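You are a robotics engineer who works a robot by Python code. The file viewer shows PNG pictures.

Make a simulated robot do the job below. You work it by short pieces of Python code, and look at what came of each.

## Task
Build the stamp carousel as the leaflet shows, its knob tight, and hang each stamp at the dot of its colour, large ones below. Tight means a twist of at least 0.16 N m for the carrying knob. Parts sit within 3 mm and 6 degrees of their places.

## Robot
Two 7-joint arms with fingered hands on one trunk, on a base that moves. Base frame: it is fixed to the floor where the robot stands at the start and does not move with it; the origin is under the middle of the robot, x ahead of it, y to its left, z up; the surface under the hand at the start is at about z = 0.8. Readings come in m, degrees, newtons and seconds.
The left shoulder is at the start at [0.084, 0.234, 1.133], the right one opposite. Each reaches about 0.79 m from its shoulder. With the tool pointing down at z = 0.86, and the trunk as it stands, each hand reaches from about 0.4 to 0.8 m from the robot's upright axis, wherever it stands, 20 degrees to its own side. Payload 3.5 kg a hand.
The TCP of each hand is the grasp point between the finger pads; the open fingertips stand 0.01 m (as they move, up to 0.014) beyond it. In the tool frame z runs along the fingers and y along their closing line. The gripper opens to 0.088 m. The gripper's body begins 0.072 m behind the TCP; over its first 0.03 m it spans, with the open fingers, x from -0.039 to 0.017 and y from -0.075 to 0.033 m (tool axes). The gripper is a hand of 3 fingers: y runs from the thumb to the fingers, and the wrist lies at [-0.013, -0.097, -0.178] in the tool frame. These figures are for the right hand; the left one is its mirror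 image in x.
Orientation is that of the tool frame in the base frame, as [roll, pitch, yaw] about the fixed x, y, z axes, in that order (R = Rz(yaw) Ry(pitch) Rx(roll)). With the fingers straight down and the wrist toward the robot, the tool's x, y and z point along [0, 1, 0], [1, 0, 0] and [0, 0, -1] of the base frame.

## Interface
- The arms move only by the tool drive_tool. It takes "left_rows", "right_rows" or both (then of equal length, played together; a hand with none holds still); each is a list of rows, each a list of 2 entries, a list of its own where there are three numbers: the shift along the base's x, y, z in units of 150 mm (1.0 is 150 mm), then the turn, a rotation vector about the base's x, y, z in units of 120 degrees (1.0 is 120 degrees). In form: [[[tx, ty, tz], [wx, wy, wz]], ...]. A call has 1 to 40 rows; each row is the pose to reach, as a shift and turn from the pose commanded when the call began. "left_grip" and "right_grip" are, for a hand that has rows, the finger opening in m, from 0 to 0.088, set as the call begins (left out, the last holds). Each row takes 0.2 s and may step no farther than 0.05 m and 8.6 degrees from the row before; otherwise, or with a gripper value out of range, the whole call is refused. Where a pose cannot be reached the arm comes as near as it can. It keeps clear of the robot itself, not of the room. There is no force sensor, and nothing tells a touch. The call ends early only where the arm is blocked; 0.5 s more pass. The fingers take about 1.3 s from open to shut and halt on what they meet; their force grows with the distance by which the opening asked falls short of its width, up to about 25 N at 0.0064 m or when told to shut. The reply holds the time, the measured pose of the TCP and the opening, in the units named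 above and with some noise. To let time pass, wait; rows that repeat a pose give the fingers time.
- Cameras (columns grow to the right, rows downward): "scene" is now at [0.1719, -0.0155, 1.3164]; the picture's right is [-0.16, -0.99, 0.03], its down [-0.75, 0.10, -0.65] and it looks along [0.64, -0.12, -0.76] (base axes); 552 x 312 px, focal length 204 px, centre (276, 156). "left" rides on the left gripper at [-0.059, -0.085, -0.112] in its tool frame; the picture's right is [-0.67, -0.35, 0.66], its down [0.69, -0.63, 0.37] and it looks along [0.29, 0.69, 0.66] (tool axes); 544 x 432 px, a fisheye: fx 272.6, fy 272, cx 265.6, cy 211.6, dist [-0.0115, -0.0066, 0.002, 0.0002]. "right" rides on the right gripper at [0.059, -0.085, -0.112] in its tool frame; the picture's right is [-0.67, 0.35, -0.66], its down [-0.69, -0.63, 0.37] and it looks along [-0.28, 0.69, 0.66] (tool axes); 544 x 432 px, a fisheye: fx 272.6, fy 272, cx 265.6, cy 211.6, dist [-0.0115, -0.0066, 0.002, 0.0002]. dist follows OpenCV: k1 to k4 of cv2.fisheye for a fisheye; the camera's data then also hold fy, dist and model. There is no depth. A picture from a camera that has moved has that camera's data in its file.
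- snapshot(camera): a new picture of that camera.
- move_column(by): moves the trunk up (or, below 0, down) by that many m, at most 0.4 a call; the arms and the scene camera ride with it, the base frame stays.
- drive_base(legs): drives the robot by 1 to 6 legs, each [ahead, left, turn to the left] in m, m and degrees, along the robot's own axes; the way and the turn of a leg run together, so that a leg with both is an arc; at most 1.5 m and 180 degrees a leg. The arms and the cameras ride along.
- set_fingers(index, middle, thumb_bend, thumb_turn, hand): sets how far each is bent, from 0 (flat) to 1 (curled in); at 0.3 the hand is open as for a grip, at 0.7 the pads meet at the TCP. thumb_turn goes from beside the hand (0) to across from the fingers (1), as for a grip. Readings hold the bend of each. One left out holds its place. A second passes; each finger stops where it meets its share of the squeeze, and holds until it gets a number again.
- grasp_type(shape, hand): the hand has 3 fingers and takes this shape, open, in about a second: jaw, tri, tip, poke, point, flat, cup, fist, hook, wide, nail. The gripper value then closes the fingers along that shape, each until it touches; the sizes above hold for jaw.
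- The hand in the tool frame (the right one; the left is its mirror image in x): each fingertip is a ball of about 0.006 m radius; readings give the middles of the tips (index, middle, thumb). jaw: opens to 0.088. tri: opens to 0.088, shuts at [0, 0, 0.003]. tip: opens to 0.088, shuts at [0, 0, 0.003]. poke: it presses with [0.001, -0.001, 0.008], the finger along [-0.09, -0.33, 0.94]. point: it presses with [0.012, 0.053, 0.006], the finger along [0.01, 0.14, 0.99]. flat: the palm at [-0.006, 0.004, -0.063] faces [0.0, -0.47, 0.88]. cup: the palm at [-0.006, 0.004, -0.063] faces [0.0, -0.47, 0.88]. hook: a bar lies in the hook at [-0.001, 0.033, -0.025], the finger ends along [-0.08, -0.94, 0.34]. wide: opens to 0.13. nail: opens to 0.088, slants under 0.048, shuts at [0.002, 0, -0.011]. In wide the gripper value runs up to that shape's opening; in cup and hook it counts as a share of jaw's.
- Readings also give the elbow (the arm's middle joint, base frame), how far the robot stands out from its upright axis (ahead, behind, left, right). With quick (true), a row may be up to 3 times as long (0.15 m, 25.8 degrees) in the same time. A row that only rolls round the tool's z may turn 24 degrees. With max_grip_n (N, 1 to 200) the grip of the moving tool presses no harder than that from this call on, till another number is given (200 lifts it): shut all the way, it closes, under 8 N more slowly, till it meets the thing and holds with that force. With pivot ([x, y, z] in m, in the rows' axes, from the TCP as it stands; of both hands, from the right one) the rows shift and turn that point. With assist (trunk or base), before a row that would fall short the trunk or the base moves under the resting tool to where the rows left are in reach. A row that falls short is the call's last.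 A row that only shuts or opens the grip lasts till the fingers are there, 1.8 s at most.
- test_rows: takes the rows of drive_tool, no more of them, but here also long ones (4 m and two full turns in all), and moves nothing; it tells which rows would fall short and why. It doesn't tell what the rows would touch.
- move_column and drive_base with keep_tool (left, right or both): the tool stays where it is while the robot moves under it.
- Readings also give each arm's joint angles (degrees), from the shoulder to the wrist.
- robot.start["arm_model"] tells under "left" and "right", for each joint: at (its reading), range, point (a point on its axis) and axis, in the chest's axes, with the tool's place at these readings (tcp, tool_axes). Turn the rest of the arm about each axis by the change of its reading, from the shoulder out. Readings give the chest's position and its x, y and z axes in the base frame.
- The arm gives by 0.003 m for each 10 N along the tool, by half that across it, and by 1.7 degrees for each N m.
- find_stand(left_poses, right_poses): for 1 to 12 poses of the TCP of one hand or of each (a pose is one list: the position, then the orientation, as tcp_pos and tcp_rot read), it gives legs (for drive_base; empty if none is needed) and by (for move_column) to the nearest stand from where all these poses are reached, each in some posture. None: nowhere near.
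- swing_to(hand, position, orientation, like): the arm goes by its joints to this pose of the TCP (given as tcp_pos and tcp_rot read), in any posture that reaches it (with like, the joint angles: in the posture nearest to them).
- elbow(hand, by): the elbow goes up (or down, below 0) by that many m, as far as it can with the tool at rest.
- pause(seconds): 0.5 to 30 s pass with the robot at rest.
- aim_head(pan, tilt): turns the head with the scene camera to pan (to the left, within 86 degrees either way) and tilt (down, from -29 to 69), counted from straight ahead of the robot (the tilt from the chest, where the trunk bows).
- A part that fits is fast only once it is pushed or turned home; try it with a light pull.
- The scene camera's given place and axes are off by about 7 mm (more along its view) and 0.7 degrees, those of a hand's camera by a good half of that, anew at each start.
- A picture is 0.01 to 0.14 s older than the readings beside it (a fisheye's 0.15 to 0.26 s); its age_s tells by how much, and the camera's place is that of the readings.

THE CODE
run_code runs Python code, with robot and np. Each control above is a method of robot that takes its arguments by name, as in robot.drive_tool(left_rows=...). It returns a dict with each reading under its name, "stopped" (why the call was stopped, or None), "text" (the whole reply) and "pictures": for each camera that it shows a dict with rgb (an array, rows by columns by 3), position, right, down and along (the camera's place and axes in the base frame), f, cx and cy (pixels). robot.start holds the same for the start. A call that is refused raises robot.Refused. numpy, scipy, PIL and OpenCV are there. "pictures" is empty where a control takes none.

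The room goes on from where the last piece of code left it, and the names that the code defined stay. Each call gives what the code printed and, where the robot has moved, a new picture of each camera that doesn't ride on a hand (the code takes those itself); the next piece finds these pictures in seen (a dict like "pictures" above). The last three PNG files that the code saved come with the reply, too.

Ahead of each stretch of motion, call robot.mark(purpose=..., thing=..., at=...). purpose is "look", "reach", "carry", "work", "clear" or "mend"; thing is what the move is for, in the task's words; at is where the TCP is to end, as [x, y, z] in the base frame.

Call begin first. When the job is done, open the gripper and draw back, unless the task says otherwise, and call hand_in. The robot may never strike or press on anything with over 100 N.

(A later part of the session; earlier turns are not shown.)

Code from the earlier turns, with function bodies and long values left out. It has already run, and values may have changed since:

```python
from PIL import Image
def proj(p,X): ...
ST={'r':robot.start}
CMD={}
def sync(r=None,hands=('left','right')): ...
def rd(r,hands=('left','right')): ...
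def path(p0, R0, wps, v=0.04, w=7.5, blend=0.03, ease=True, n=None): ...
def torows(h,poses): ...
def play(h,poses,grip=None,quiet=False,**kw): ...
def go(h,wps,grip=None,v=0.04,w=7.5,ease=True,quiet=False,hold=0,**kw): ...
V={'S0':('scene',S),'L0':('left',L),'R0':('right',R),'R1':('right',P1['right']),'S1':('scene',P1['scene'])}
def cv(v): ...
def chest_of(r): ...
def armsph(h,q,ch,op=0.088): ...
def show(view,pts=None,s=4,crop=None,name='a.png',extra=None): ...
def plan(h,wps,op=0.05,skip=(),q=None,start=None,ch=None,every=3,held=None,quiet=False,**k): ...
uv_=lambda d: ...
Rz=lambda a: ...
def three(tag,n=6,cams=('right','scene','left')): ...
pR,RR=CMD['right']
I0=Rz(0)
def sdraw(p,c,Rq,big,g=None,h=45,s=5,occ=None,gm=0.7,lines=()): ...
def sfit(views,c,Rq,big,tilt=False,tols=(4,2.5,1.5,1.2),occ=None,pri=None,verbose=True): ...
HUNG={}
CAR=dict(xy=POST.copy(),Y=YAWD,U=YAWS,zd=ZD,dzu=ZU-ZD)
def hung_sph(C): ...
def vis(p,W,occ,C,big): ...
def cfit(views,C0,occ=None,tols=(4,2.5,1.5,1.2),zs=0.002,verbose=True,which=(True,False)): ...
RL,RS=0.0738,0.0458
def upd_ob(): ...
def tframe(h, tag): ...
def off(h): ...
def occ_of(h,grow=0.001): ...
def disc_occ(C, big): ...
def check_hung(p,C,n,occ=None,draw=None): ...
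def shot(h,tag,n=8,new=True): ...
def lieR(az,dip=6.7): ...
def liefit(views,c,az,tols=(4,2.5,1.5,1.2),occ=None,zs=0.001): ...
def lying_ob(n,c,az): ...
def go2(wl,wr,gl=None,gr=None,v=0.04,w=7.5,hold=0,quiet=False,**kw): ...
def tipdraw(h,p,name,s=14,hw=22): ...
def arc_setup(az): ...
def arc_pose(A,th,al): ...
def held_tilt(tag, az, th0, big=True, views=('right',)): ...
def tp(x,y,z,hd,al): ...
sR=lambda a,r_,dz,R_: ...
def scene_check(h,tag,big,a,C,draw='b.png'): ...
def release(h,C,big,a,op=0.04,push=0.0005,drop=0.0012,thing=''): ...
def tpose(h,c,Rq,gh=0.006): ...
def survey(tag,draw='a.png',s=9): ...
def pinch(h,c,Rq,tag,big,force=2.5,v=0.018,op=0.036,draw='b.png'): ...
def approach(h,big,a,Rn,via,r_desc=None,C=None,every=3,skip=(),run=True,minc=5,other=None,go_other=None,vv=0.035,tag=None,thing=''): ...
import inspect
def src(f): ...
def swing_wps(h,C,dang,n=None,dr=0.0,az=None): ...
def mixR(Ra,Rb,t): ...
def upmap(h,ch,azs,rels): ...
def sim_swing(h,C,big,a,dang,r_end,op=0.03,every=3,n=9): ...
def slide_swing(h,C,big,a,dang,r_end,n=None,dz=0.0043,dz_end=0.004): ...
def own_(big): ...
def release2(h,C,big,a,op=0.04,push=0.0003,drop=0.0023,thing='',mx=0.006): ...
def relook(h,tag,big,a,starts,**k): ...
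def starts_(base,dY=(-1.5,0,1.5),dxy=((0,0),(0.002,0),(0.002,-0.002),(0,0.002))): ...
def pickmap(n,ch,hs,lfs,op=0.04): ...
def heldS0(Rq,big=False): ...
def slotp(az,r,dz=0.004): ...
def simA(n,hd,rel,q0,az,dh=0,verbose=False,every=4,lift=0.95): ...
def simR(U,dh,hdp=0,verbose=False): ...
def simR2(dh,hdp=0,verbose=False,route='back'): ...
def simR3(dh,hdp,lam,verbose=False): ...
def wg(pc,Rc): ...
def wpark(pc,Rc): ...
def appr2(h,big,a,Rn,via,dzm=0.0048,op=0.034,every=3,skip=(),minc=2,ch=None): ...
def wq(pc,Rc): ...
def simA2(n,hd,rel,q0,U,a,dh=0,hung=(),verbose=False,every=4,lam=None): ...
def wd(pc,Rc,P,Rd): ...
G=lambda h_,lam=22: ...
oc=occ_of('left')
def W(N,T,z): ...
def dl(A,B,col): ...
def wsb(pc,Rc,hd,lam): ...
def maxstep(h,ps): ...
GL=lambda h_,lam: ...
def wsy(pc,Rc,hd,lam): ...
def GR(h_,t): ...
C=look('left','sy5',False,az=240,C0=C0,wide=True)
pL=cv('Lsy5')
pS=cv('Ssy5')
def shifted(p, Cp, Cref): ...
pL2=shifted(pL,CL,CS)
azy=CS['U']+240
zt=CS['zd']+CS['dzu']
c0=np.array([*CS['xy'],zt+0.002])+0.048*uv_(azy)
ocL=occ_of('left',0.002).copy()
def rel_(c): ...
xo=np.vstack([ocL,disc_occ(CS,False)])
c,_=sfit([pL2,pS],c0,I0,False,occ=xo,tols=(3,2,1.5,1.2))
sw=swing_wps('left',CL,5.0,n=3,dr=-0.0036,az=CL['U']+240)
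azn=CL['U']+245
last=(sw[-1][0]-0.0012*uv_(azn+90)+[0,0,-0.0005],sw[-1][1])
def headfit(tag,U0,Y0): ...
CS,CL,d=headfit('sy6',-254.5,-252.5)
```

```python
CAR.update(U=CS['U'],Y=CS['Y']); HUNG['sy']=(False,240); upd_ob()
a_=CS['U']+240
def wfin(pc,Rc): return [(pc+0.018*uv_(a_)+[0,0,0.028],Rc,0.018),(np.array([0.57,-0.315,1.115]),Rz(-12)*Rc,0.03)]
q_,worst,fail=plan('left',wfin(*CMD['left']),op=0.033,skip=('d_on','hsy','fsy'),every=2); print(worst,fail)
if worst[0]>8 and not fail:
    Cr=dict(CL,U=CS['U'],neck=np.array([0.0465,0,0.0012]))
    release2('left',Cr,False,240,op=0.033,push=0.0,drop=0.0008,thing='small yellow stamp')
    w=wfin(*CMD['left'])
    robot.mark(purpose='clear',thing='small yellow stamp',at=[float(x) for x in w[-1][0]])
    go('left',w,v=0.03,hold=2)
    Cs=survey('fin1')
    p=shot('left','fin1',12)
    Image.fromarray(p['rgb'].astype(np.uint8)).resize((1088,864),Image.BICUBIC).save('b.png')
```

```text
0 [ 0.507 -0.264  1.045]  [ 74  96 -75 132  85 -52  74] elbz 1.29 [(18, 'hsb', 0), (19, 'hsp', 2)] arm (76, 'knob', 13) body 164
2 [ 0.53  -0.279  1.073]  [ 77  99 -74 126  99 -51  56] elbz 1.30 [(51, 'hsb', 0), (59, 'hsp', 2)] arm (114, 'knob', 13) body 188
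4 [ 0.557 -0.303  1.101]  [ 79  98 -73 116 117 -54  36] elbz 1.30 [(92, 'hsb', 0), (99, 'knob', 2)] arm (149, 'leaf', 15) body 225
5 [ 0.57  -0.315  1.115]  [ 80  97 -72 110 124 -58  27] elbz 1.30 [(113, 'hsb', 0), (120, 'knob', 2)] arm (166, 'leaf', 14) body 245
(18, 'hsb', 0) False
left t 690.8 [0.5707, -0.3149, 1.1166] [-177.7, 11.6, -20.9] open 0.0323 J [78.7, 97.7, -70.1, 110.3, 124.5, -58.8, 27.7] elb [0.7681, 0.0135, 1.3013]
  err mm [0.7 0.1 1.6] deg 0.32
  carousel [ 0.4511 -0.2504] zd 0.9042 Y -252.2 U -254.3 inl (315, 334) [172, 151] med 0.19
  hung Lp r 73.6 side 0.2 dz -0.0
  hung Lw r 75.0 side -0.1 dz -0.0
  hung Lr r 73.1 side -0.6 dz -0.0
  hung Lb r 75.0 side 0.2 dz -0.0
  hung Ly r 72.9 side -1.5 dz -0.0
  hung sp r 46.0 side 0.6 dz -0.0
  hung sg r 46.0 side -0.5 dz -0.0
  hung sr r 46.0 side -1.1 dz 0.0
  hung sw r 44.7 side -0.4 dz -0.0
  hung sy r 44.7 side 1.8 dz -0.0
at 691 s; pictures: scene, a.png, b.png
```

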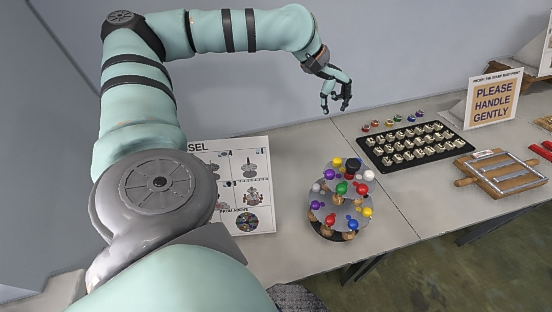

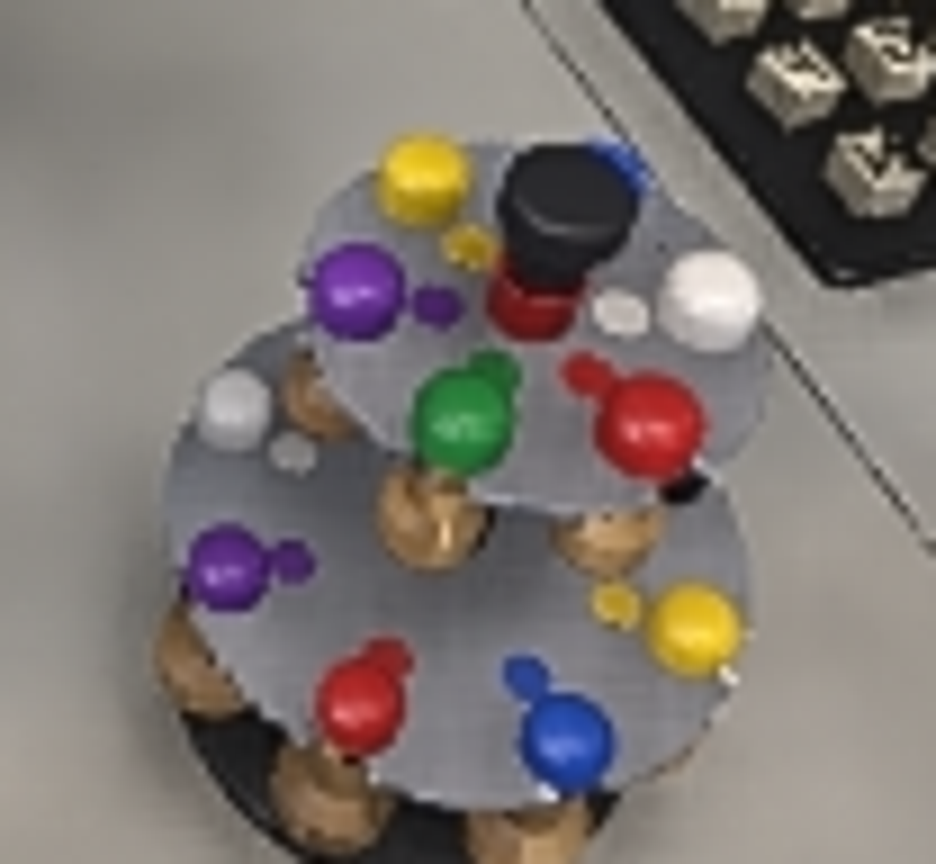

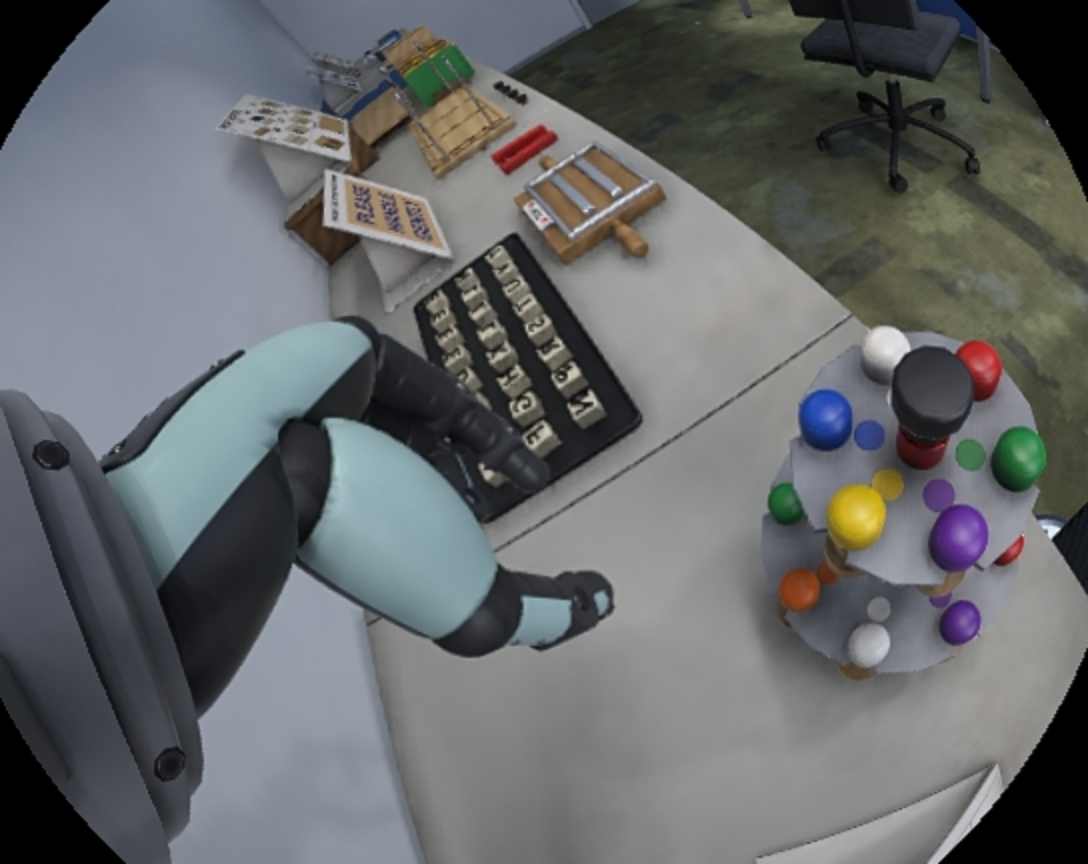

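```python
CAR.update(U=Cs['U'],Y=Cs['Y']); upd_ob()
def survey_cam(p,oc,C0):
    Cx=cfit([p],C0,oc,tols=(4,2.5,1.5,1.2))
    hs=hung_sph(Cx)
    for n,(big,a) in HUNG.items():
        c=np.array([*Cx['xy'],Cx['zd']+(0 if big else Cx['dzu'])+0.006])+(RL if big else RS)*uv_((Cx['Y'] if big else Cx['U'])+a)
        try:
            if not vis(p,c[None],oc,Cx,big)[0]: continue
            check_hung(p,Cx,n,np.vstack([oc,hs[np.hypot(*(hs[:,:2]-c[:2]).T)>0.02]]+([disc_occ(Cx,False)] if big else [])))
        except Exception as e: print('  ',n,'not seen')
    return Cx
p=shot('left','fin2',16)
Cx=survey_cam(p,occ_of('left'),dict(CAR,xy=CAR['xy']+[0.0015,-0.0005]))
u=proj(p,np.array([*Cx['xy'],0.98])).astype(int)
show(p,5,(max(u[0]-90,0),u[1]-105,min(u[0]+90,544),u[1]+105),'a.png')
pR=shot('right','fin2',8)
Image.fromarray(pR['rgb'].astype(np.uint8)).resize((1088,864),Image.BICUBIC).save('b.png')
```

```text
carousel [ 0.4544 -0.2531] zd 0.9031 Y -251.9 U -254.1 inl (171, 192) [54, 127] med 0.19
  hung Lp r 74.4 side -0.1 dz 0.0
  hung Lg r 73.8 side 0.9 dz -0.0
  hung Lo r 73.6 side 0.8 dz -0.0
  hung Lw r 75.1 side -0.6 dz -0.0
  hung sp r 46.1 side 0.7 dz 0.0
  hung sg r 47.2 side -0.6 dz 0.0
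  hung sr r 45.3 side -1.2 dz -0.0
  hung sw r 44.8 side -0.5 dz -0.0
  hung sb r 45.3 side -0.7 dz -0.0
  hung sy r 45.9 side 1.0 dz -0.0
Traceback (most recent call last):
  File "code371", line 15, in <module>
    show(p,5,(max(u[0]-90,0),u[1]-105,min(u[0]+90,544),u[1]+105),'a.png')
    ~~~~^^^^^^^^^^^^^^^^^^^^^^^^^^^^^^^^^^^^^^^^^^^^^^^^^^^^^^^^^^^^^^^^^
  File "code21", line 7, in show
    im=Image.fromarray(p['rgb']).crop(crop); im=im.resize((int(im.width*s),int(im.height*s)),Image.BICUBIC); d=ImageDraw.Draw(im)
TypeError: type str doesn't define __round__ method
at 691 s; pictures: none, as the robot has not moved
```

```python
Image.fromarray(p['rgb'].astype(np.uint8)).crop((364,150,544,355)).resize((900,1025),Image.BICUBIC).save('a.png')
pR=shot('right','fin2',8)
Image.fromarray(pR['rgb'].astype(np.uint8)).resize((1088,864),Image.BICUBIC).save('b.png')
pS=three('fin2',16,('scene',))[0]
Image.fromarray(pS['rgb'].astype(np.uint8)).resize((1380,780),Image.BICUBIC).save('c.png')
```

```text
at 691 s; pictures: a.png, b.png, c.png
```

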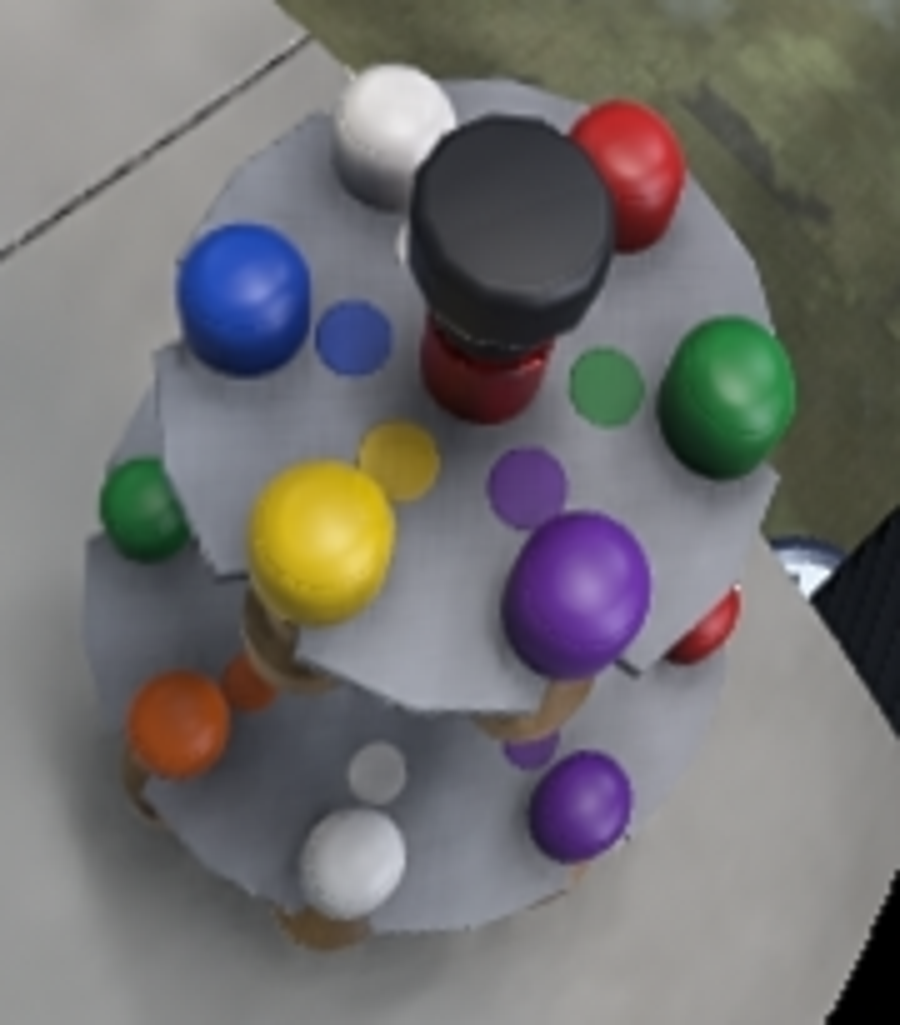

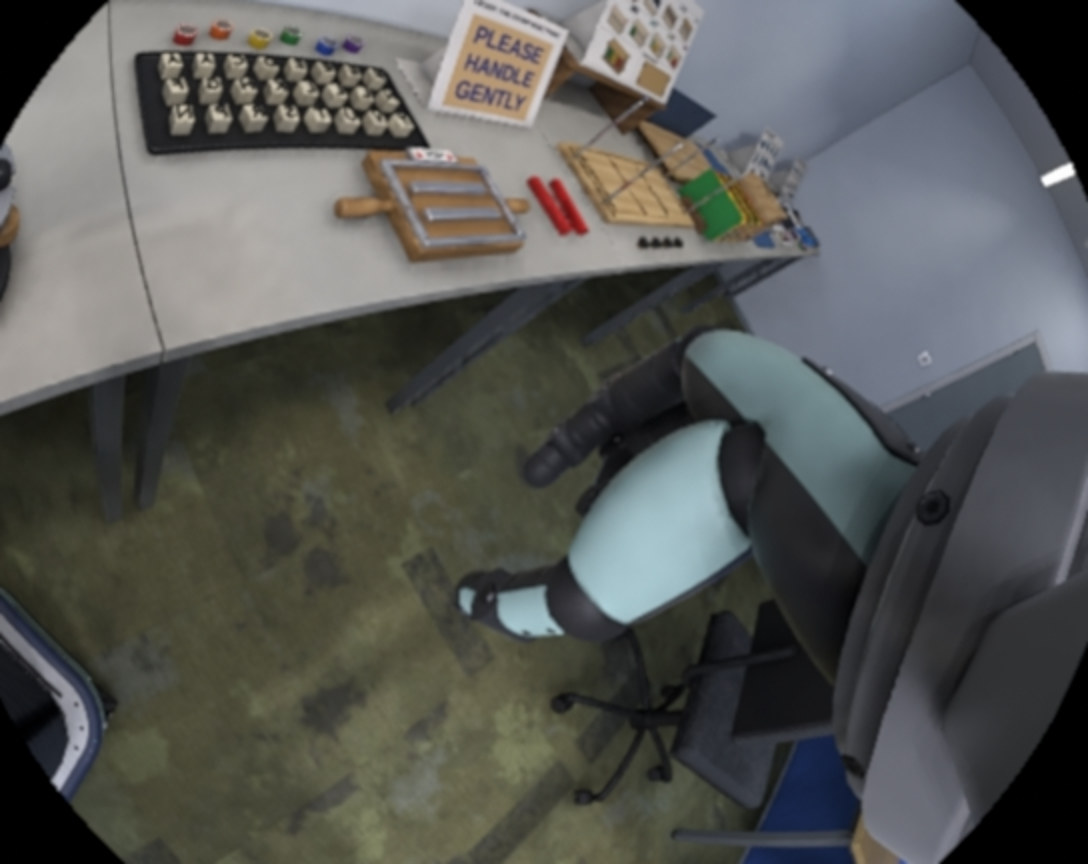

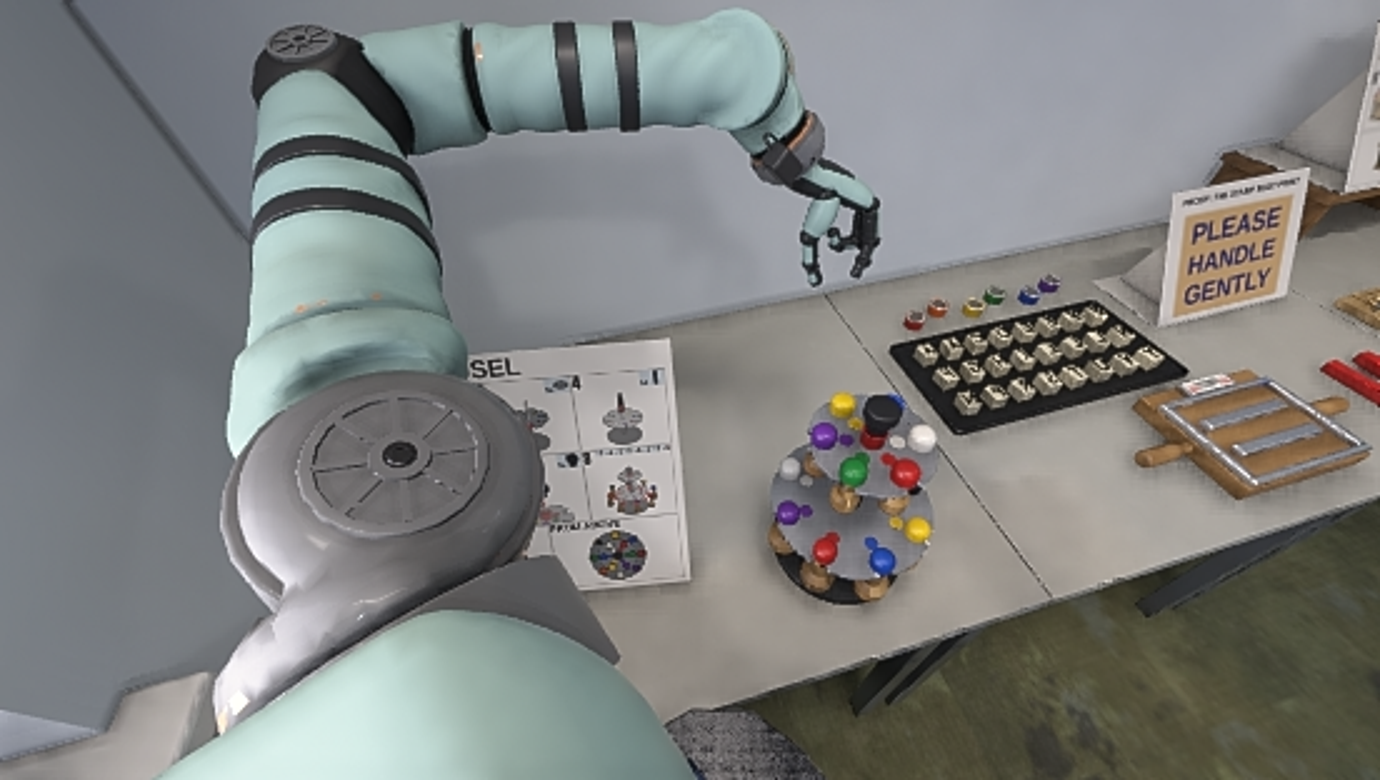

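```python
pc,Rc=CMD['left']
w=[(np.array([0.63,-0.33,1.20]),Rc)]
q_,worst,fail=plan('left',w,op=0.088,every=3); print(worst,fail)
if worst[0]>40 and not fail:
    robot.mark(purpose='clear',thing='stamp carousel',at=[0.63,-0.33,1.20])
    ps=path(pc,Rc,w,v=0.025)
    r=robot.drive_tool(left_rows=torows('left',ps),right_rows=[[[0,0,0],[0,0,0]]]*len(ps),left_grip=0.08,right_grip=0.08)
    ST['r']=r; sync(r); rd(r); print(r['stopped'])
    Cs=survey('fin3')
```

```text
0 [ 0.578 -0.317  1.126]  [ 79  98 -70 108 127 -61  26] elbz 1.30 [(121, 'hsy', 2), (125, 'leaf', 2)] arm (168, 'leaf', 23) body 250
3 [ 0.6   -0.322  1.158]  [ 82  98 -68 103 134 -67  23] elbz 1.31 [(139, 'leaf', 2), (160, 'hsy', 2)] arm (173, 'leaf', 23) body 270
6 [ 0.622 -0.328  1.189]  [ 84  98 -67  96 139 -75  21] elbz 1.31 [(160, 'leaf', 2), (199, 'hsy', 2)] arm (177, 'leaf', 23) body 294
7 [ 0.63 -0.33  1.2 ]  [ 86  97 -67  93 141 -78  21] elbz 1.31 [(169, 'leaf', 2), (196, 'back', 16)] arm (178, 'leaf', 23) body 303
(121, 'hsy', 2) False
left t 692.5 [0.6304, -0.3292, 1.1998] [-177.7, 11.6, -20.9] open 0.0788 J [87.9, 98.3, -69.3, 94.0, 141.3, -77.5, 20.8] elb [0.7667, 0.0151, 1.3218]
right t 692.5 [0.0347, -0.2764, 1.1202] [-179.9, 0.0, 0.0] open 0.0793 J [58.6, 70.3, -30.7, 133.0, 104.4, -118.0, 106.1] elb [-0.2285, -0.0773, 1.2009]
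None
  carousel [ 0.451  -0.2504] zd 0.9042 Y -252.2 U -254.4 inl (309, 333) [171, 151] med 0.17
  hung Lp r 73.7 side 0.2 dz -0.0
  hung Lw r 74.2 side 0.1 dz -0.0
  hung Lr r 73.0 side -0.7 dz -0.0
  hung Lb r 75.0 side 0.2 dz -0.0
  hung Ly r 73.0 side -1.7 dz -0.0
  hung sp r 46.3 side 0.9 dz 0.0
  hung sg r 45.7 side -0.5 dz -0.0
  hung sr r 46.0 side -0.8 dz -0.0
  hung sw r 44.4 side -0.4 dz -0.0
  hung sy r 45.1 side 2.8 dz -0.0
at 693 s; pictures: scene, a.png
```

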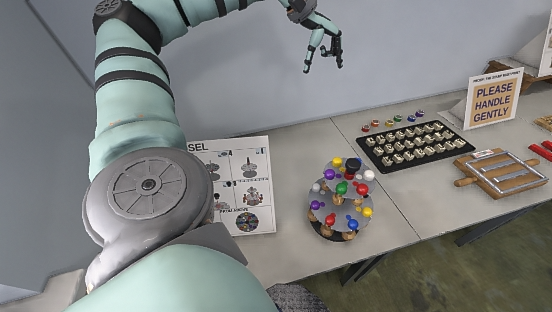

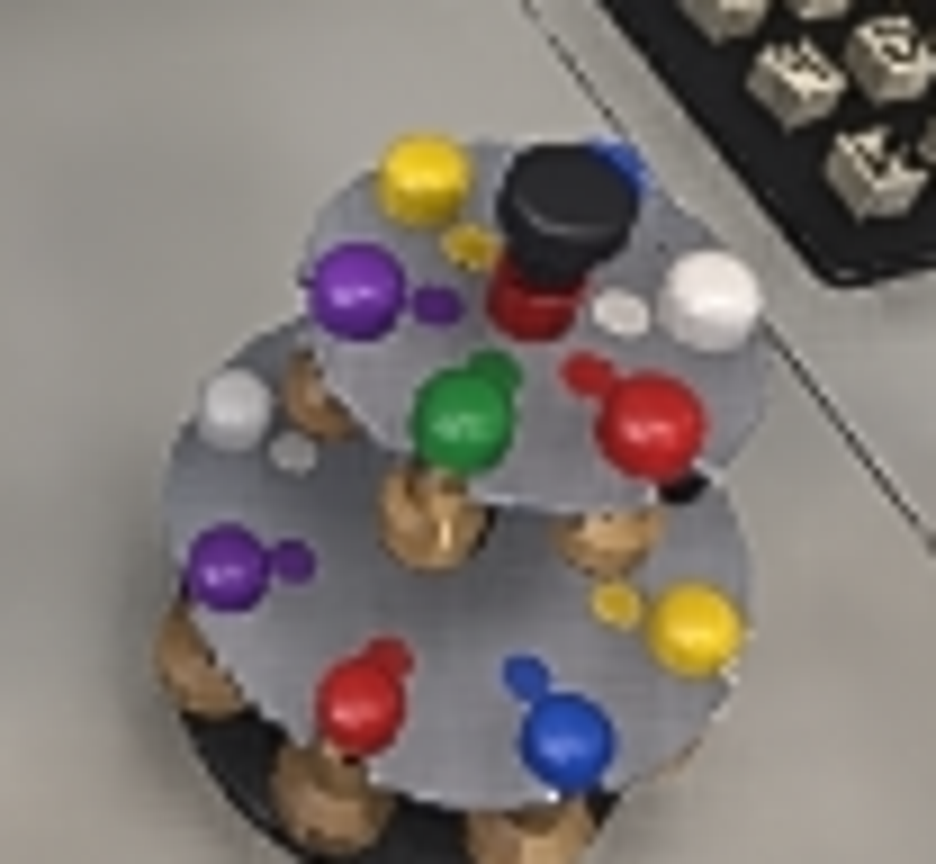

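```python
p=shot('left','fin4',16)
Cx=survey_cam(p,occ_of('left'),dict(CAR,xy=CAR['xy']+[0.002,-0.001]))
u=proj(p,np.array([*Cx['xy'],0.98])).astype(int); print(u)
Image.fromarray(p['rgb'].astype(np.uint8)).crop((u[0]-65,u[1]-70,u[0]+65,u[1]+70)).resize((910,980),Image.BICUBIC).save('a.png')
```

```text
carousel [ 0.4541 -0.2523] zd 0.9041 Y -251.7 U -254.3 inl (229, 255) [105, 139] med 0.19
  hung Lp r 74.5 side 0.2 dz -0.0
  hung Lg r 73.7 side 0.7 dz -0.0
  hung Lo r 73.6 side 0.7 dz -0.0
  hung Lw r 74.7 side -0.4 dz -0.0
  hung sp r 45.9 side 0.7 dz -0.0
  hung sg r 46.9 side -0.4 dz -0.0
  hung sw r 44.9 side -0.0 dz 0.0
  hung sb r 45.5 side -0.4 dz -0.0
  hung sy r 46.0 side 0.8 dz -0.0
[475 229]
at 693 s; pictures: a.png
```

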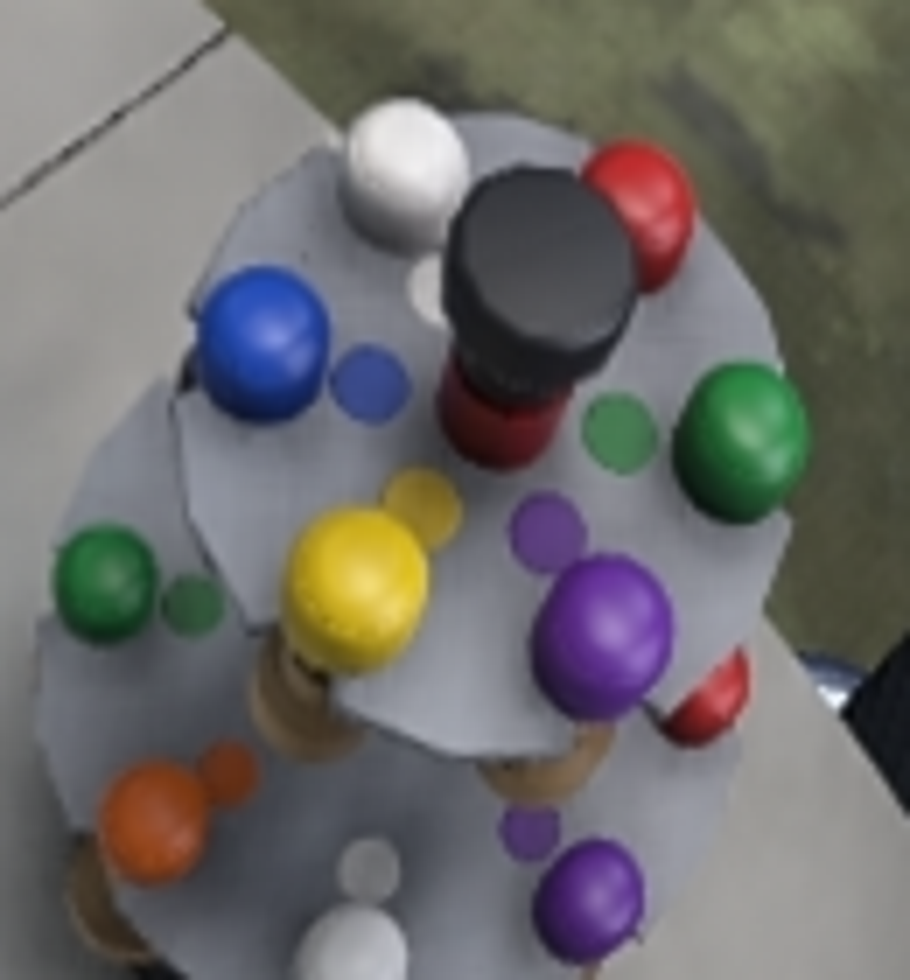

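Request:
hand_in()

```text
Handed in.
```

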